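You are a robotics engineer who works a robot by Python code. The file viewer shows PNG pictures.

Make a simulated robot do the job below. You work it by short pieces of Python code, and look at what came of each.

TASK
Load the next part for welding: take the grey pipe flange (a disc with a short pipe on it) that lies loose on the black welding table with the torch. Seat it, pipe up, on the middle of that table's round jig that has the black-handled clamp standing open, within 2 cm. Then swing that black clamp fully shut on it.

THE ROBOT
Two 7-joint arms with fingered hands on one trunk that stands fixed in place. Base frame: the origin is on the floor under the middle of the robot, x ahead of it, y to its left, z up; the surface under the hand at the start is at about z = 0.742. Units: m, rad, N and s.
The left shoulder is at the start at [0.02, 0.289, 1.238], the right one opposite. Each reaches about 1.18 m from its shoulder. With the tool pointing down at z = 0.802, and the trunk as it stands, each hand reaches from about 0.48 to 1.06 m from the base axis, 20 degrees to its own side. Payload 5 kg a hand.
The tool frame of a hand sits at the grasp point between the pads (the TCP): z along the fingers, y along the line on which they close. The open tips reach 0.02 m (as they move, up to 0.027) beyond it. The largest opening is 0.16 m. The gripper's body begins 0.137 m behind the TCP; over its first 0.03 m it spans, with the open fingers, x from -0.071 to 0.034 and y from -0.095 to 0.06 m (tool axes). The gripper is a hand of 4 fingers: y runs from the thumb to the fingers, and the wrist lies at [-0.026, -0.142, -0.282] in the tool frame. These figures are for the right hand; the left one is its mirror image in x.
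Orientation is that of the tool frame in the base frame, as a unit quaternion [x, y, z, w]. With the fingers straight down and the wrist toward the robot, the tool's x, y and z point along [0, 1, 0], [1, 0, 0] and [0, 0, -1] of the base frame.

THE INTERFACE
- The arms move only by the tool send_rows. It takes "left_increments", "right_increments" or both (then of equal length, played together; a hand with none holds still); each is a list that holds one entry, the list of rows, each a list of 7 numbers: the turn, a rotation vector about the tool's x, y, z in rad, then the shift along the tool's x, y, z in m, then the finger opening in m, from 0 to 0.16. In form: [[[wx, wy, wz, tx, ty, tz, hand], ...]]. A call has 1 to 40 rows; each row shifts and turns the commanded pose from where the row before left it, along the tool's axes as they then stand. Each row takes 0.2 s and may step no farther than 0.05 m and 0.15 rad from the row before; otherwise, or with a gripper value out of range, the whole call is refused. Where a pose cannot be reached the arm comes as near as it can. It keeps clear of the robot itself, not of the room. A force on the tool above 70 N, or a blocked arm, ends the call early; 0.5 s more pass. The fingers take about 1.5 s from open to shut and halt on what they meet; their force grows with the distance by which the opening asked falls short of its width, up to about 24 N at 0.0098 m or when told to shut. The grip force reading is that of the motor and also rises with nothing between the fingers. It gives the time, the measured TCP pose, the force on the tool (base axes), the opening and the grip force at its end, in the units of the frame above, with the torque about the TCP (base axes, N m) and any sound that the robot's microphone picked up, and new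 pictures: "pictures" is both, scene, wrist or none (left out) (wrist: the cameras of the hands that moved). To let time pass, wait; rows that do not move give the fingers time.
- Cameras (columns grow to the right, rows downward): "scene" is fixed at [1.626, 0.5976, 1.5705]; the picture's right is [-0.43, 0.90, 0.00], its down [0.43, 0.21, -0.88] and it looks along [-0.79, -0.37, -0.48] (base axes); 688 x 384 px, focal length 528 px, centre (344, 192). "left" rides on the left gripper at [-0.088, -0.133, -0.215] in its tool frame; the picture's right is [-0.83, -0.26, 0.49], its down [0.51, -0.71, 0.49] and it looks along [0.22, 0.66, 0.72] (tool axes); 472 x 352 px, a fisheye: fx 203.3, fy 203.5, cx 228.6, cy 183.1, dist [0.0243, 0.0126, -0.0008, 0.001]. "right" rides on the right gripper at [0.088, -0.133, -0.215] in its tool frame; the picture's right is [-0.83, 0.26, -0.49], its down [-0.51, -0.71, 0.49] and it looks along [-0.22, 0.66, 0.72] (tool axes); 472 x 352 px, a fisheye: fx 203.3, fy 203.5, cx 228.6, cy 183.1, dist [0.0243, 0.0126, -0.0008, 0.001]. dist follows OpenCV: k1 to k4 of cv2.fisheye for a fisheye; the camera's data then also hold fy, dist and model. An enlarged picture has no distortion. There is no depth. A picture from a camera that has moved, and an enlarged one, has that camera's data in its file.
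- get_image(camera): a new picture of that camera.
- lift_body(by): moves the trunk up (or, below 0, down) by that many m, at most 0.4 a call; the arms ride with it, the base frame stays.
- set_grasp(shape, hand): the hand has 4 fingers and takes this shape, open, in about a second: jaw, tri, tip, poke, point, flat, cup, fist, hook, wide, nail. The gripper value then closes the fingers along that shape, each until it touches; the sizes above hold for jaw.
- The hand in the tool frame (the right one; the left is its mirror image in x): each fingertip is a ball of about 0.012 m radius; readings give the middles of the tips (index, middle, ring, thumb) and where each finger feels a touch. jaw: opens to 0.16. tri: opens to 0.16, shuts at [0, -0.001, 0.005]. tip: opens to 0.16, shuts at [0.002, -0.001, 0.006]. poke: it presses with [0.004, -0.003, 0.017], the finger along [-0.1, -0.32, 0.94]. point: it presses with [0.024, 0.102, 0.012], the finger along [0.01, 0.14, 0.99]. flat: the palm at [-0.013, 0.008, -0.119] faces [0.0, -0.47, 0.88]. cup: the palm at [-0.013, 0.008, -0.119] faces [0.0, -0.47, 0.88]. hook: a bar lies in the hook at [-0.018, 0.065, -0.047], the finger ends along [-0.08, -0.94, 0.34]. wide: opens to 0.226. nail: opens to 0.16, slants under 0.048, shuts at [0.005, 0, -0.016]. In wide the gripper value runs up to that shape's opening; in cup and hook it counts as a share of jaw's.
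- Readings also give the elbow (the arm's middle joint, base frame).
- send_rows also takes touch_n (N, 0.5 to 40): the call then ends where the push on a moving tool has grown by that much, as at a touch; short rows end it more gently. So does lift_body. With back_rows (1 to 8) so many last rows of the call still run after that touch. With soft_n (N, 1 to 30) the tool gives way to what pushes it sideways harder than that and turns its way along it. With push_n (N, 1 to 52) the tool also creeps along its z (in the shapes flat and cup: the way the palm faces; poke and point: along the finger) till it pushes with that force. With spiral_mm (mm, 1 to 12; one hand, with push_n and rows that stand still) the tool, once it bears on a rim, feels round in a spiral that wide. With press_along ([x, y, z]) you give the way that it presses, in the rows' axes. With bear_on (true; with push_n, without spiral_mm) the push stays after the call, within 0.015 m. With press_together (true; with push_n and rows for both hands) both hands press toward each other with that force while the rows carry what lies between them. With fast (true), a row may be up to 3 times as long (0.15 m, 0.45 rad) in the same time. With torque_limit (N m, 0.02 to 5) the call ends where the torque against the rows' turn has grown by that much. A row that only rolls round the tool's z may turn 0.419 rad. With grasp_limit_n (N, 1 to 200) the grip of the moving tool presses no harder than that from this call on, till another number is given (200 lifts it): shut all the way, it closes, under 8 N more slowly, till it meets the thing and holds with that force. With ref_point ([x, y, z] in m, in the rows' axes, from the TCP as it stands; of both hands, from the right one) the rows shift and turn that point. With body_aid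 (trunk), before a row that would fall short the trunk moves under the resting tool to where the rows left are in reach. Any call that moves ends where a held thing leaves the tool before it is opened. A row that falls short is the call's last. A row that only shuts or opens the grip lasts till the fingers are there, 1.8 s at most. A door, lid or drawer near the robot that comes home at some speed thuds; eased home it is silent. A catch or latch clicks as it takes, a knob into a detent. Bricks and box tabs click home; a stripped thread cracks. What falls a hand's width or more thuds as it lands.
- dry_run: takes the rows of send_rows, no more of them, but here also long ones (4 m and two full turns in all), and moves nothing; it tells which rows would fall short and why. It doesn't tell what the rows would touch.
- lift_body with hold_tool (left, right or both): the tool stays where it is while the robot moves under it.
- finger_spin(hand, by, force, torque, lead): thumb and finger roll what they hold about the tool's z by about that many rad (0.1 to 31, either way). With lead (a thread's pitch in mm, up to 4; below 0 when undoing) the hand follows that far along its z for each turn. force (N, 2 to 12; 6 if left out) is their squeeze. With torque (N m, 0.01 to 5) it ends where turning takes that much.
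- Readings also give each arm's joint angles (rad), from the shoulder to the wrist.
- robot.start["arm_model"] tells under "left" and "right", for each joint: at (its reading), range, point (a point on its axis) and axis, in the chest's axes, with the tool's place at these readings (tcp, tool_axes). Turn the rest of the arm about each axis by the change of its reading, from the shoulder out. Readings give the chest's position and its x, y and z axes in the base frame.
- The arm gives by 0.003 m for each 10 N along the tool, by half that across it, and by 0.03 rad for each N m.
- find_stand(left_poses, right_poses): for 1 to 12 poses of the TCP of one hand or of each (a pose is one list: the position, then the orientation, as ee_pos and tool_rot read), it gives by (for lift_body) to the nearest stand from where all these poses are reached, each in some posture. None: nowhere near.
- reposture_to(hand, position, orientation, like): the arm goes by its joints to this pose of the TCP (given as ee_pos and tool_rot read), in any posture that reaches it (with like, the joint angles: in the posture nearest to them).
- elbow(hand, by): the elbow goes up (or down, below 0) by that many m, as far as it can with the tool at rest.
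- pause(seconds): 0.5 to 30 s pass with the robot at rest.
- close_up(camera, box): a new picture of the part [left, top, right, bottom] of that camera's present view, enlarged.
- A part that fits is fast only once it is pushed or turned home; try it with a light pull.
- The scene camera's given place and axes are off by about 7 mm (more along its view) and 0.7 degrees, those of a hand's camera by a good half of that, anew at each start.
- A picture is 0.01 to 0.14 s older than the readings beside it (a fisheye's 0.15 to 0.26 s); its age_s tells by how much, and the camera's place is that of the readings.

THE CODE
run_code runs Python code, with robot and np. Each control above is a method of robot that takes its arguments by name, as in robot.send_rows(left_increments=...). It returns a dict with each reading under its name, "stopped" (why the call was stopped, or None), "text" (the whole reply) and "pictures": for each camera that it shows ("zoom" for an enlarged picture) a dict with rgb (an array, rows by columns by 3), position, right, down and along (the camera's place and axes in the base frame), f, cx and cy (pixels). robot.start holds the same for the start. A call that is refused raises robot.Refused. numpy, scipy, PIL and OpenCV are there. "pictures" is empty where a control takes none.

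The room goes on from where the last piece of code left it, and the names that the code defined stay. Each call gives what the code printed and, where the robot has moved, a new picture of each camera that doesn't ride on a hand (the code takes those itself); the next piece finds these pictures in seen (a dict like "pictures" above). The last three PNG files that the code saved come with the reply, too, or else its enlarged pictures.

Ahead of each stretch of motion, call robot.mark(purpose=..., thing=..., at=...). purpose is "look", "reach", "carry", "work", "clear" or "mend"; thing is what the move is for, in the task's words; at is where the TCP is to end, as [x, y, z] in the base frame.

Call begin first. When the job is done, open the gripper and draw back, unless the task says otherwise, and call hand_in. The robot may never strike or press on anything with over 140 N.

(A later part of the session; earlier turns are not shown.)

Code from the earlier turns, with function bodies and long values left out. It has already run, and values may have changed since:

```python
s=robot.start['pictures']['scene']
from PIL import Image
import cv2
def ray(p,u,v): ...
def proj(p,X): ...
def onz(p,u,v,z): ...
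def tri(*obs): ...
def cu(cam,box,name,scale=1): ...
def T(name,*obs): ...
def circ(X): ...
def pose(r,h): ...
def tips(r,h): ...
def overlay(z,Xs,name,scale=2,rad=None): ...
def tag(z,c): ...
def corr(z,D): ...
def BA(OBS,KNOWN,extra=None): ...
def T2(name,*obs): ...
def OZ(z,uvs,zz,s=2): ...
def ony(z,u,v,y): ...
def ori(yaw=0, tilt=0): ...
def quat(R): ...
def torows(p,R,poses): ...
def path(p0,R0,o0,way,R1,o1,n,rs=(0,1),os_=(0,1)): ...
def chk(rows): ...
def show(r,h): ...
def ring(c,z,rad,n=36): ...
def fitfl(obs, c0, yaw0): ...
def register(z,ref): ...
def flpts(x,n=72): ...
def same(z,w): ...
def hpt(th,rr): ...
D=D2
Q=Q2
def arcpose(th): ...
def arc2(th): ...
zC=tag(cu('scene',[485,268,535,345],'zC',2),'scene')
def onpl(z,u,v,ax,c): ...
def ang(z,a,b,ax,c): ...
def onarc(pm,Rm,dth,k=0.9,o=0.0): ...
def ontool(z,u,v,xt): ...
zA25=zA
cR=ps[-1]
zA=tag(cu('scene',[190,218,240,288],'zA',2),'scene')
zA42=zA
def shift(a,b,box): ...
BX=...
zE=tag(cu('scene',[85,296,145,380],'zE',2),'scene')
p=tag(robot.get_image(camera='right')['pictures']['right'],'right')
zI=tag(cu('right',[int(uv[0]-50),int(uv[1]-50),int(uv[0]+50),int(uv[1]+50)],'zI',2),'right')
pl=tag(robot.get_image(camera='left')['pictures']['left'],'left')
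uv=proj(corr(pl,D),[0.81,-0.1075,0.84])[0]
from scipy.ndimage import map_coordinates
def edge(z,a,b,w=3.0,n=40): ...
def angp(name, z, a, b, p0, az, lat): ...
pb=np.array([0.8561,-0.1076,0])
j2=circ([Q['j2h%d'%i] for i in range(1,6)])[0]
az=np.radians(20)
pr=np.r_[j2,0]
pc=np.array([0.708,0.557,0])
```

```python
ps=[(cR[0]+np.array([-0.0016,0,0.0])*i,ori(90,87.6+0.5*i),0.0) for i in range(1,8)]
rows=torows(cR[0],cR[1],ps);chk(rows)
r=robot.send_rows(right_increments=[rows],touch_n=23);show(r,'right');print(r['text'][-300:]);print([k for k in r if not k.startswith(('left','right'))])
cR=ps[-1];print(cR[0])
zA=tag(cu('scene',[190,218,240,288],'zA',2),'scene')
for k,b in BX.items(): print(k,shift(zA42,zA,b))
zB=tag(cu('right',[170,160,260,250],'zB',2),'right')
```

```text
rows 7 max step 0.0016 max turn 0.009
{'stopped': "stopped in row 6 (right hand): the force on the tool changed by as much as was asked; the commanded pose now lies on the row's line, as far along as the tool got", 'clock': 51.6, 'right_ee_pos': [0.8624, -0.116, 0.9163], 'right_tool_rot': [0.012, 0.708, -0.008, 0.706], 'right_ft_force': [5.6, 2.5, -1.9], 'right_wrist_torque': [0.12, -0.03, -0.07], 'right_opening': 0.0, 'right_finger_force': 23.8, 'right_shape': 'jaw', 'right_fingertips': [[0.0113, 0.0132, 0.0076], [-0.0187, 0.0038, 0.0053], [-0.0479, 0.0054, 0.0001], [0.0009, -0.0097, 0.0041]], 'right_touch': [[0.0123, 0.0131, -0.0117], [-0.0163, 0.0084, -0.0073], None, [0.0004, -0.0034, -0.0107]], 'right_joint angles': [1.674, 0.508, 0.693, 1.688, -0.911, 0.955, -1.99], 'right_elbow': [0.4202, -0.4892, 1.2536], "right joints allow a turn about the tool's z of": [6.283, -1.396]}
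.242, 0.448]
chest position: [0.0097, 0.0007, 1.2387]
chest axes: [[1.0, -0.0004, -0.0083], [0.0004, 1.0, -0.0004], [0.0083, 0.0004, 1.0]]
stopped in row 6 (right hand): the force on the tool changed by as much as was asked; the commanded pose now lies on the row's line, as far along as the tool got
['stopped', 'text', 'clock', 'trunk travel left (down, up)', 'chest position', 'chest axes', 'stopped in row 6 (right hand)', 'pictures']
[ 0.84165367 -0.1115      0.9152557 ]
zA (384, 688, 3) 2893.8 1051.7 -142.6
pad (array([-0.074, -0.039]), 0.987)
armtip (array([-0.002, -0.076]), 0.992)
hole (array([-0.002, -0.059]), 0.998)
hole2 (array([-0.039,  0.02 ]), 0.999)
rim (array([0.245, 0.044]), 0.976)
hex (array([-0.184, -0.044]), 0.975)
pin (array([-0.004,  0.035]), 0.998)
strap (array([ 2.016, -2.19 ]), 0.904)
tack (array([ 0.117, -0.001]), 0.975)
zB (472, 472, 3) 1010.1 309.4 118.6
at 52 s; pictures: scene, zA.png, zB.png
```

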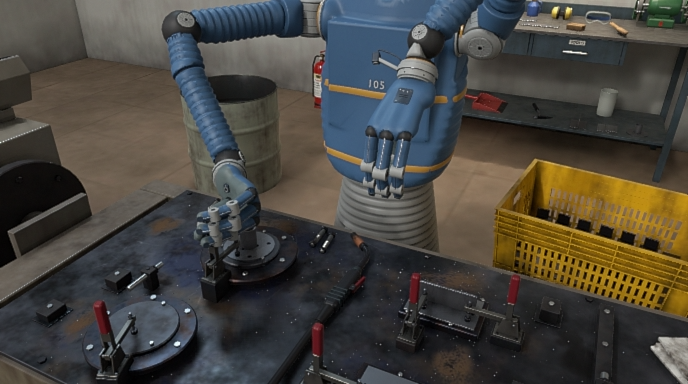

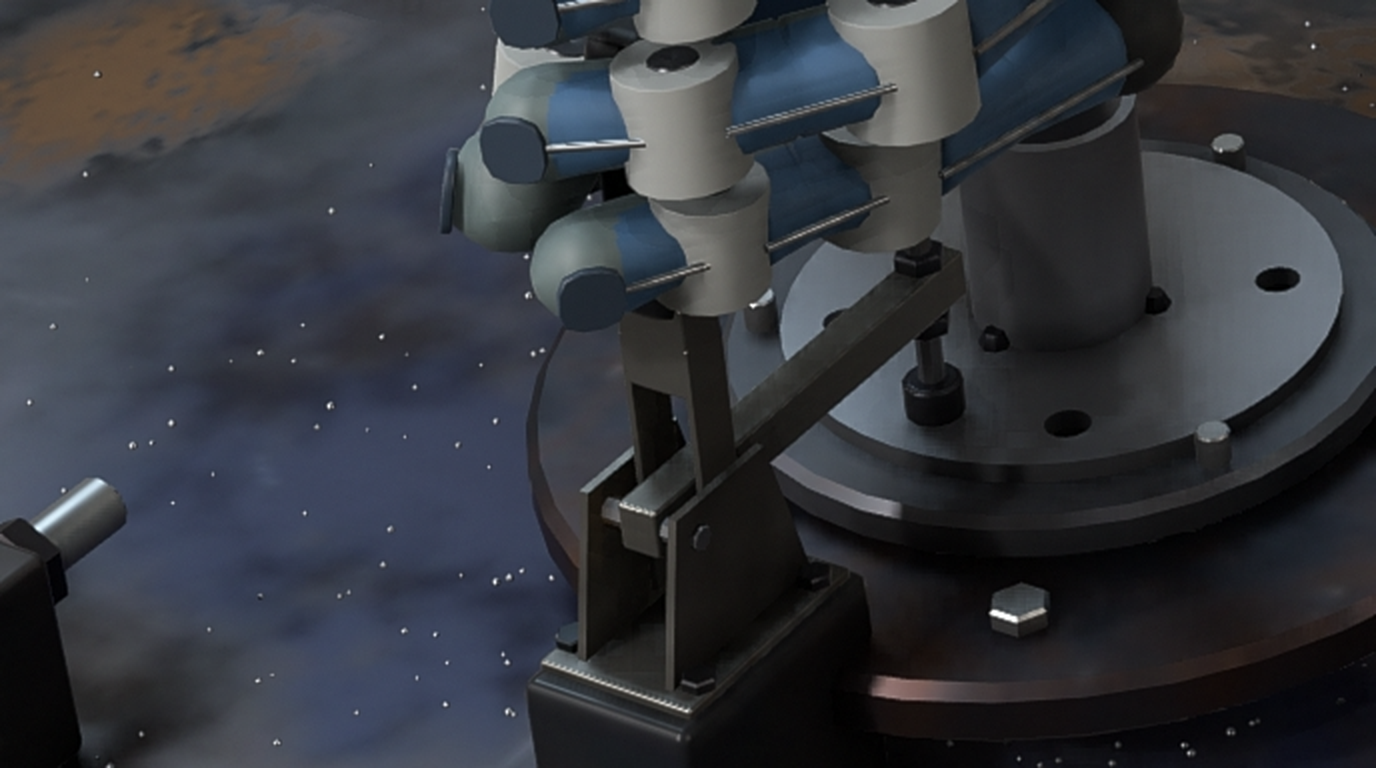

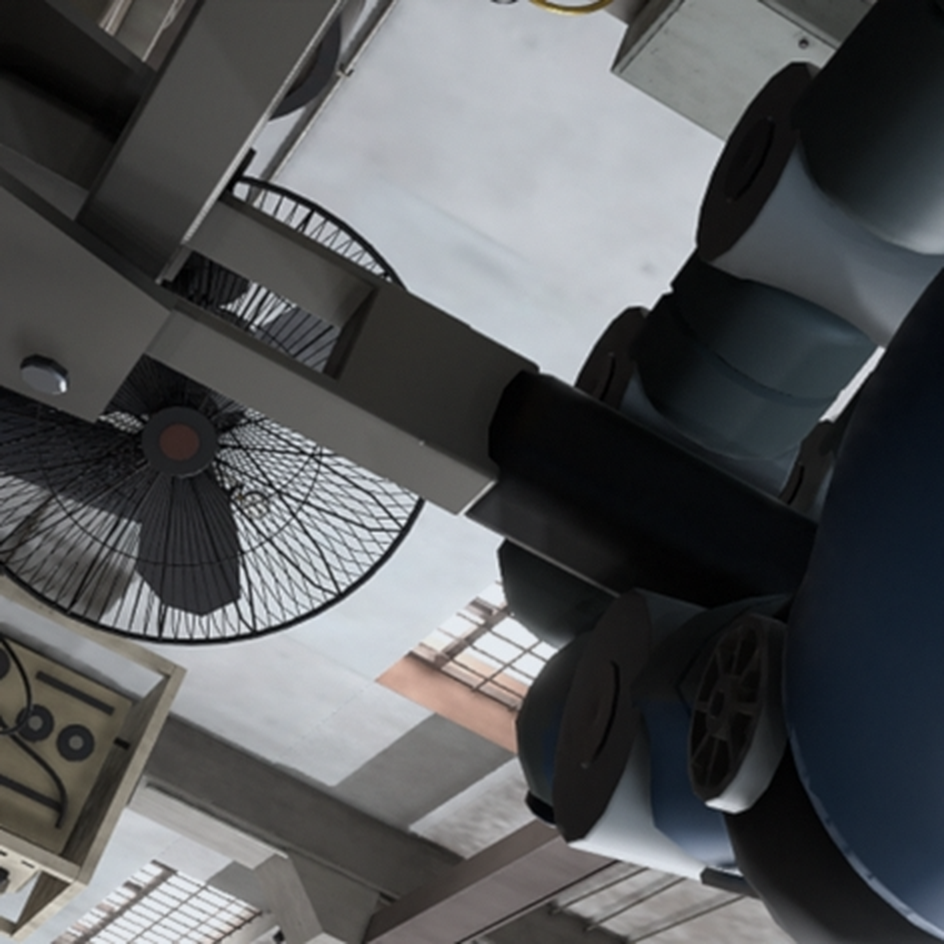

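```python
angp('blk scene',zA,(719,320),(735,452),pb,0,0.009)
angp('blk scene',zA,(620,325),(635,448),pb,0,-0.009)
ang(zB,(462,512),(147,352),1,-0.1165);ang(zB,(495,480),(178,308),1,-0.1165)
print([l for l in r['text'].split('\n') if not l.startswith(('left','right'))])
```

```text
blk scene [-0.0197  0.8737] [-0.0191  0.8402] angle 90.99 0.15
blk scene [-0.0084  0.8739] [-0.0105  0.8413] angle 86.35 0.72
[ 0.8486 -0.1165  0.8797] [ 0.8506 -0.1165  0.838 ] angle 92.7
[ 0.8389 -0.1165  0.8795] [ 0.8391 -0.1165  0.8381] angle 90.3
['clock: 51.6', 'trunk travel left (down, up): [-0.242, 0.448]', 'chest position: [0.0097, 0.0007, 1.2387]', 'chest axes: [[1.0, -0.0004, -0.0083], [0.0004, 1.0, -0.0004], [0.0083, 0.0004, 1.0]]', "stopped in row 6 (right hand): the force on the tool changed by as much as was asked; the commanded pose now lies on the row's line, as far along as the tool got"]
at 52 s; pictures: none, as the robot has not moved
```

```python
pm,Rm=pose(r,'right')
endR=np.array([0.70,-0.27,1.08])
robot.mark(purpose='clear',thing='black clamp handle',at=endR.tolist())
ps=[(pm,Rm,0.06)]+path(pm,Rm,0.06,[pm+[-0.03,0.002,0.025],pm+[-0.075,-0.015,0.075],endR],ori(65,45),0.08,13,rs=(0.15,1))
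rows=torows(pm,Rm,ps);chk(rows)
for q in ps[:7]: print(q[0].round(3))
d=robot.dry_run(right_increments=[rows]);print(d['text'])
if 'every row is in reach' in d['text']:
    r=robot.send_rows(right_increments=[rows]);show(r,'right')
    zA=tag(cu('scene',[190,218,240,288],'zA',2),'scene')
    angp('blk scene',zA,(719,320),(735,452),pb,0,0.009)
    zS10=tag(cu('scene',[170,205,310,305],'zS10',2),'scene')
    sN=robot.get_image(camera='scene')['pictures']['scene']
    df=np.abs(cv2.GaussianBlur(sN['rgb'].astype(np.float32),(0,0),1)-cv2.GaussianBlur(s['rgb'].astype(np.float32),(0,0),1)).max(2)
    Image.fromarray(np.clip(df*4,0,255).astype(np.uint8)).resize((1376,768)).save('diff.png')
```

```text
rows 14 max step 0.0306 max turn 0.1
[ 0.862 -0.116  0.916]
[ 0.857 -0.115  0.921]
[ 0.844 -0.114  0.931]
[ 0.826 -0.114  0.947]
[ 0.807 -0.12   0.969]
[ 0.789 -0.13   0.989]
[ 0.774 -0.141  1.006]
every row is in reach
right fingertips at the last pose, as now bent (base frame): [[0.704, -0.252, 1.074], [0.718, -0.273, 1.092], [0.734, -0.284, 1.115], [0.701, -0.277, 1.076]]
{'stopped': None, 'clock': 57.0, 'right_ee_pos': [0.7008, -0.2698, 1.0835], 'right_tool_rot': [0.196, 0.903, 0.084, 0.372], 'right_ft_force': [0.2, 0.1, 0.4], 'right_wrist_torque': [0.0, -0.03, 0.0], 'right_opening': 0.0791, 'right_finger_force': 0.0, 'right_shape': 'jaw', 'right_fingertips': [[0.0112, 0.051, 0.0061], [-0.0198, 0.0525, 0.0057], [-0.0474, 0.0518, -0.0004], [0.0008, -0.0546, 0.0033]], 'right_joint angles': [2.569, 0.988, 0.393, 2.164, -0.148, 0.164, -1.841], 'right_elbow': [0.1836, -0.6548, 1.4385], "right joints allow a turn about the tool's z of": [6.283, -4.712]}
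zA (384, 688, 3) 2893.8 1051.7 -142.6
blk scene [-0.0197  0.8737] [-0.019   0.8403] angle 91.17 0.1
zS10 (384, 688, 3) 2025.7 743.4 -49.9
at 57 s; pictures: scene, zA.png, zS10.png, diff.png
```

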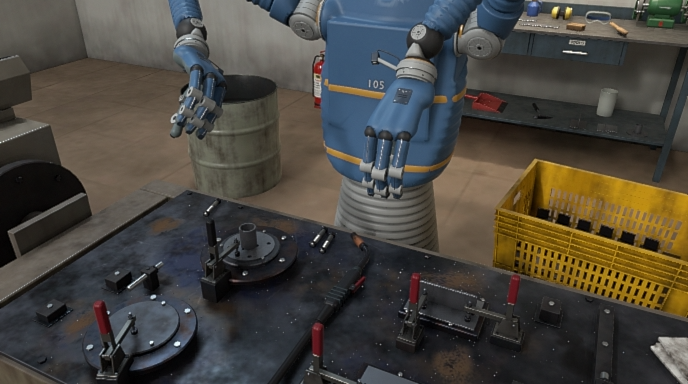

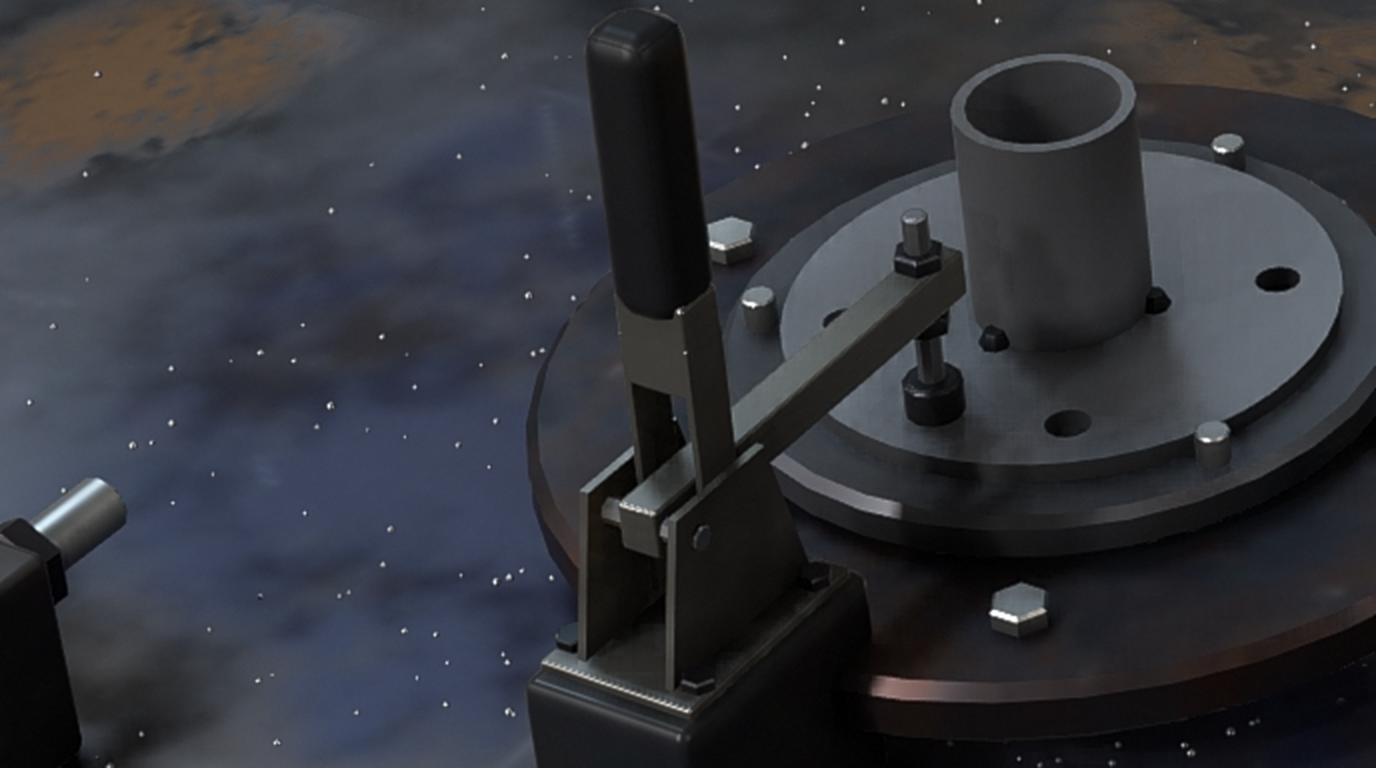

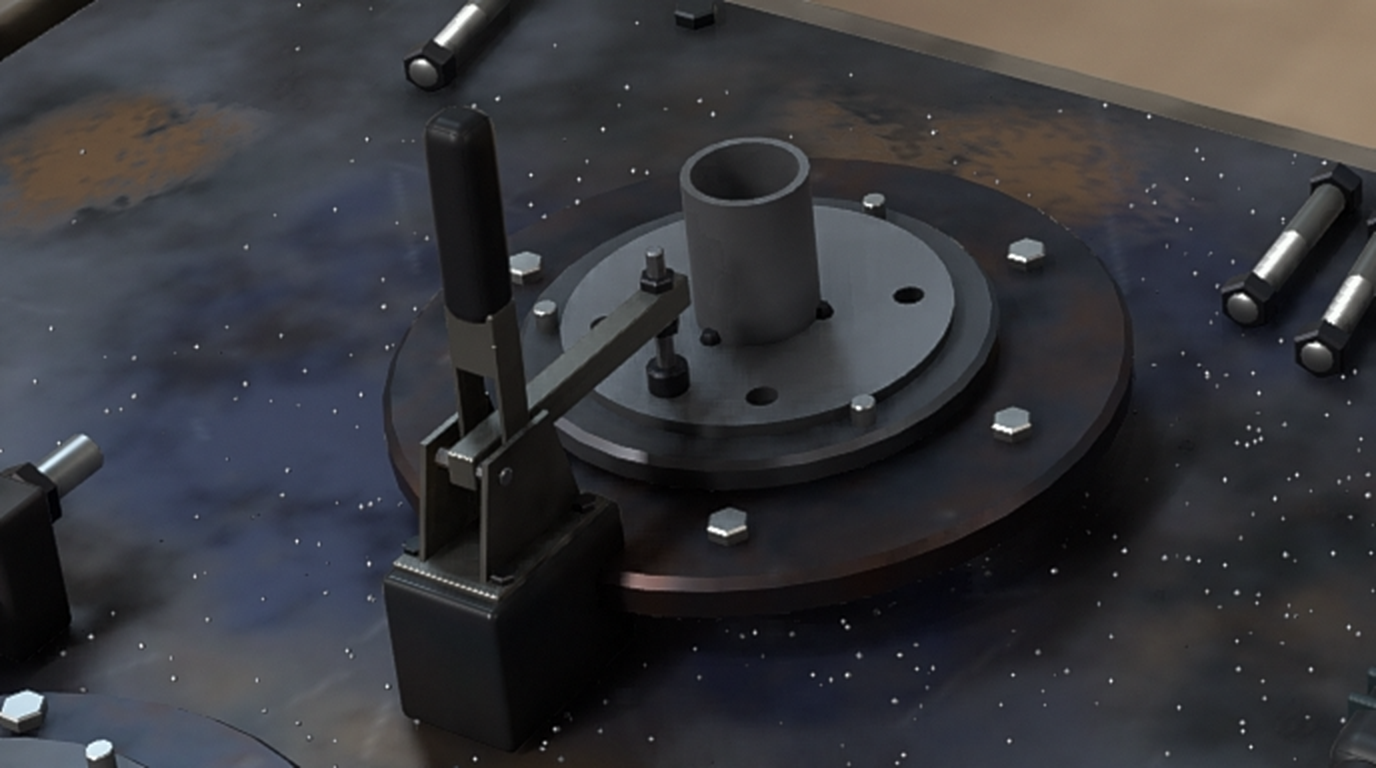

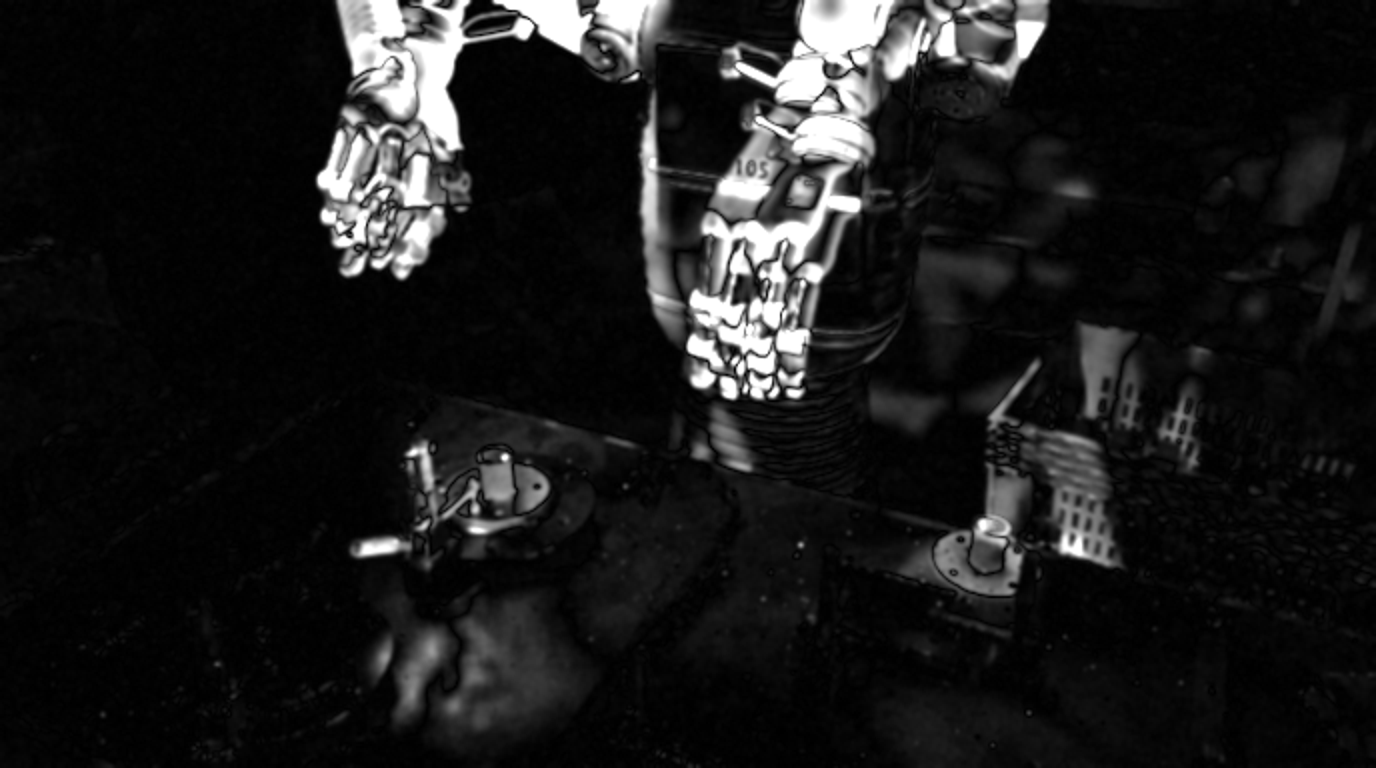

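Request:
hand_in()

```text
Handed in.
```

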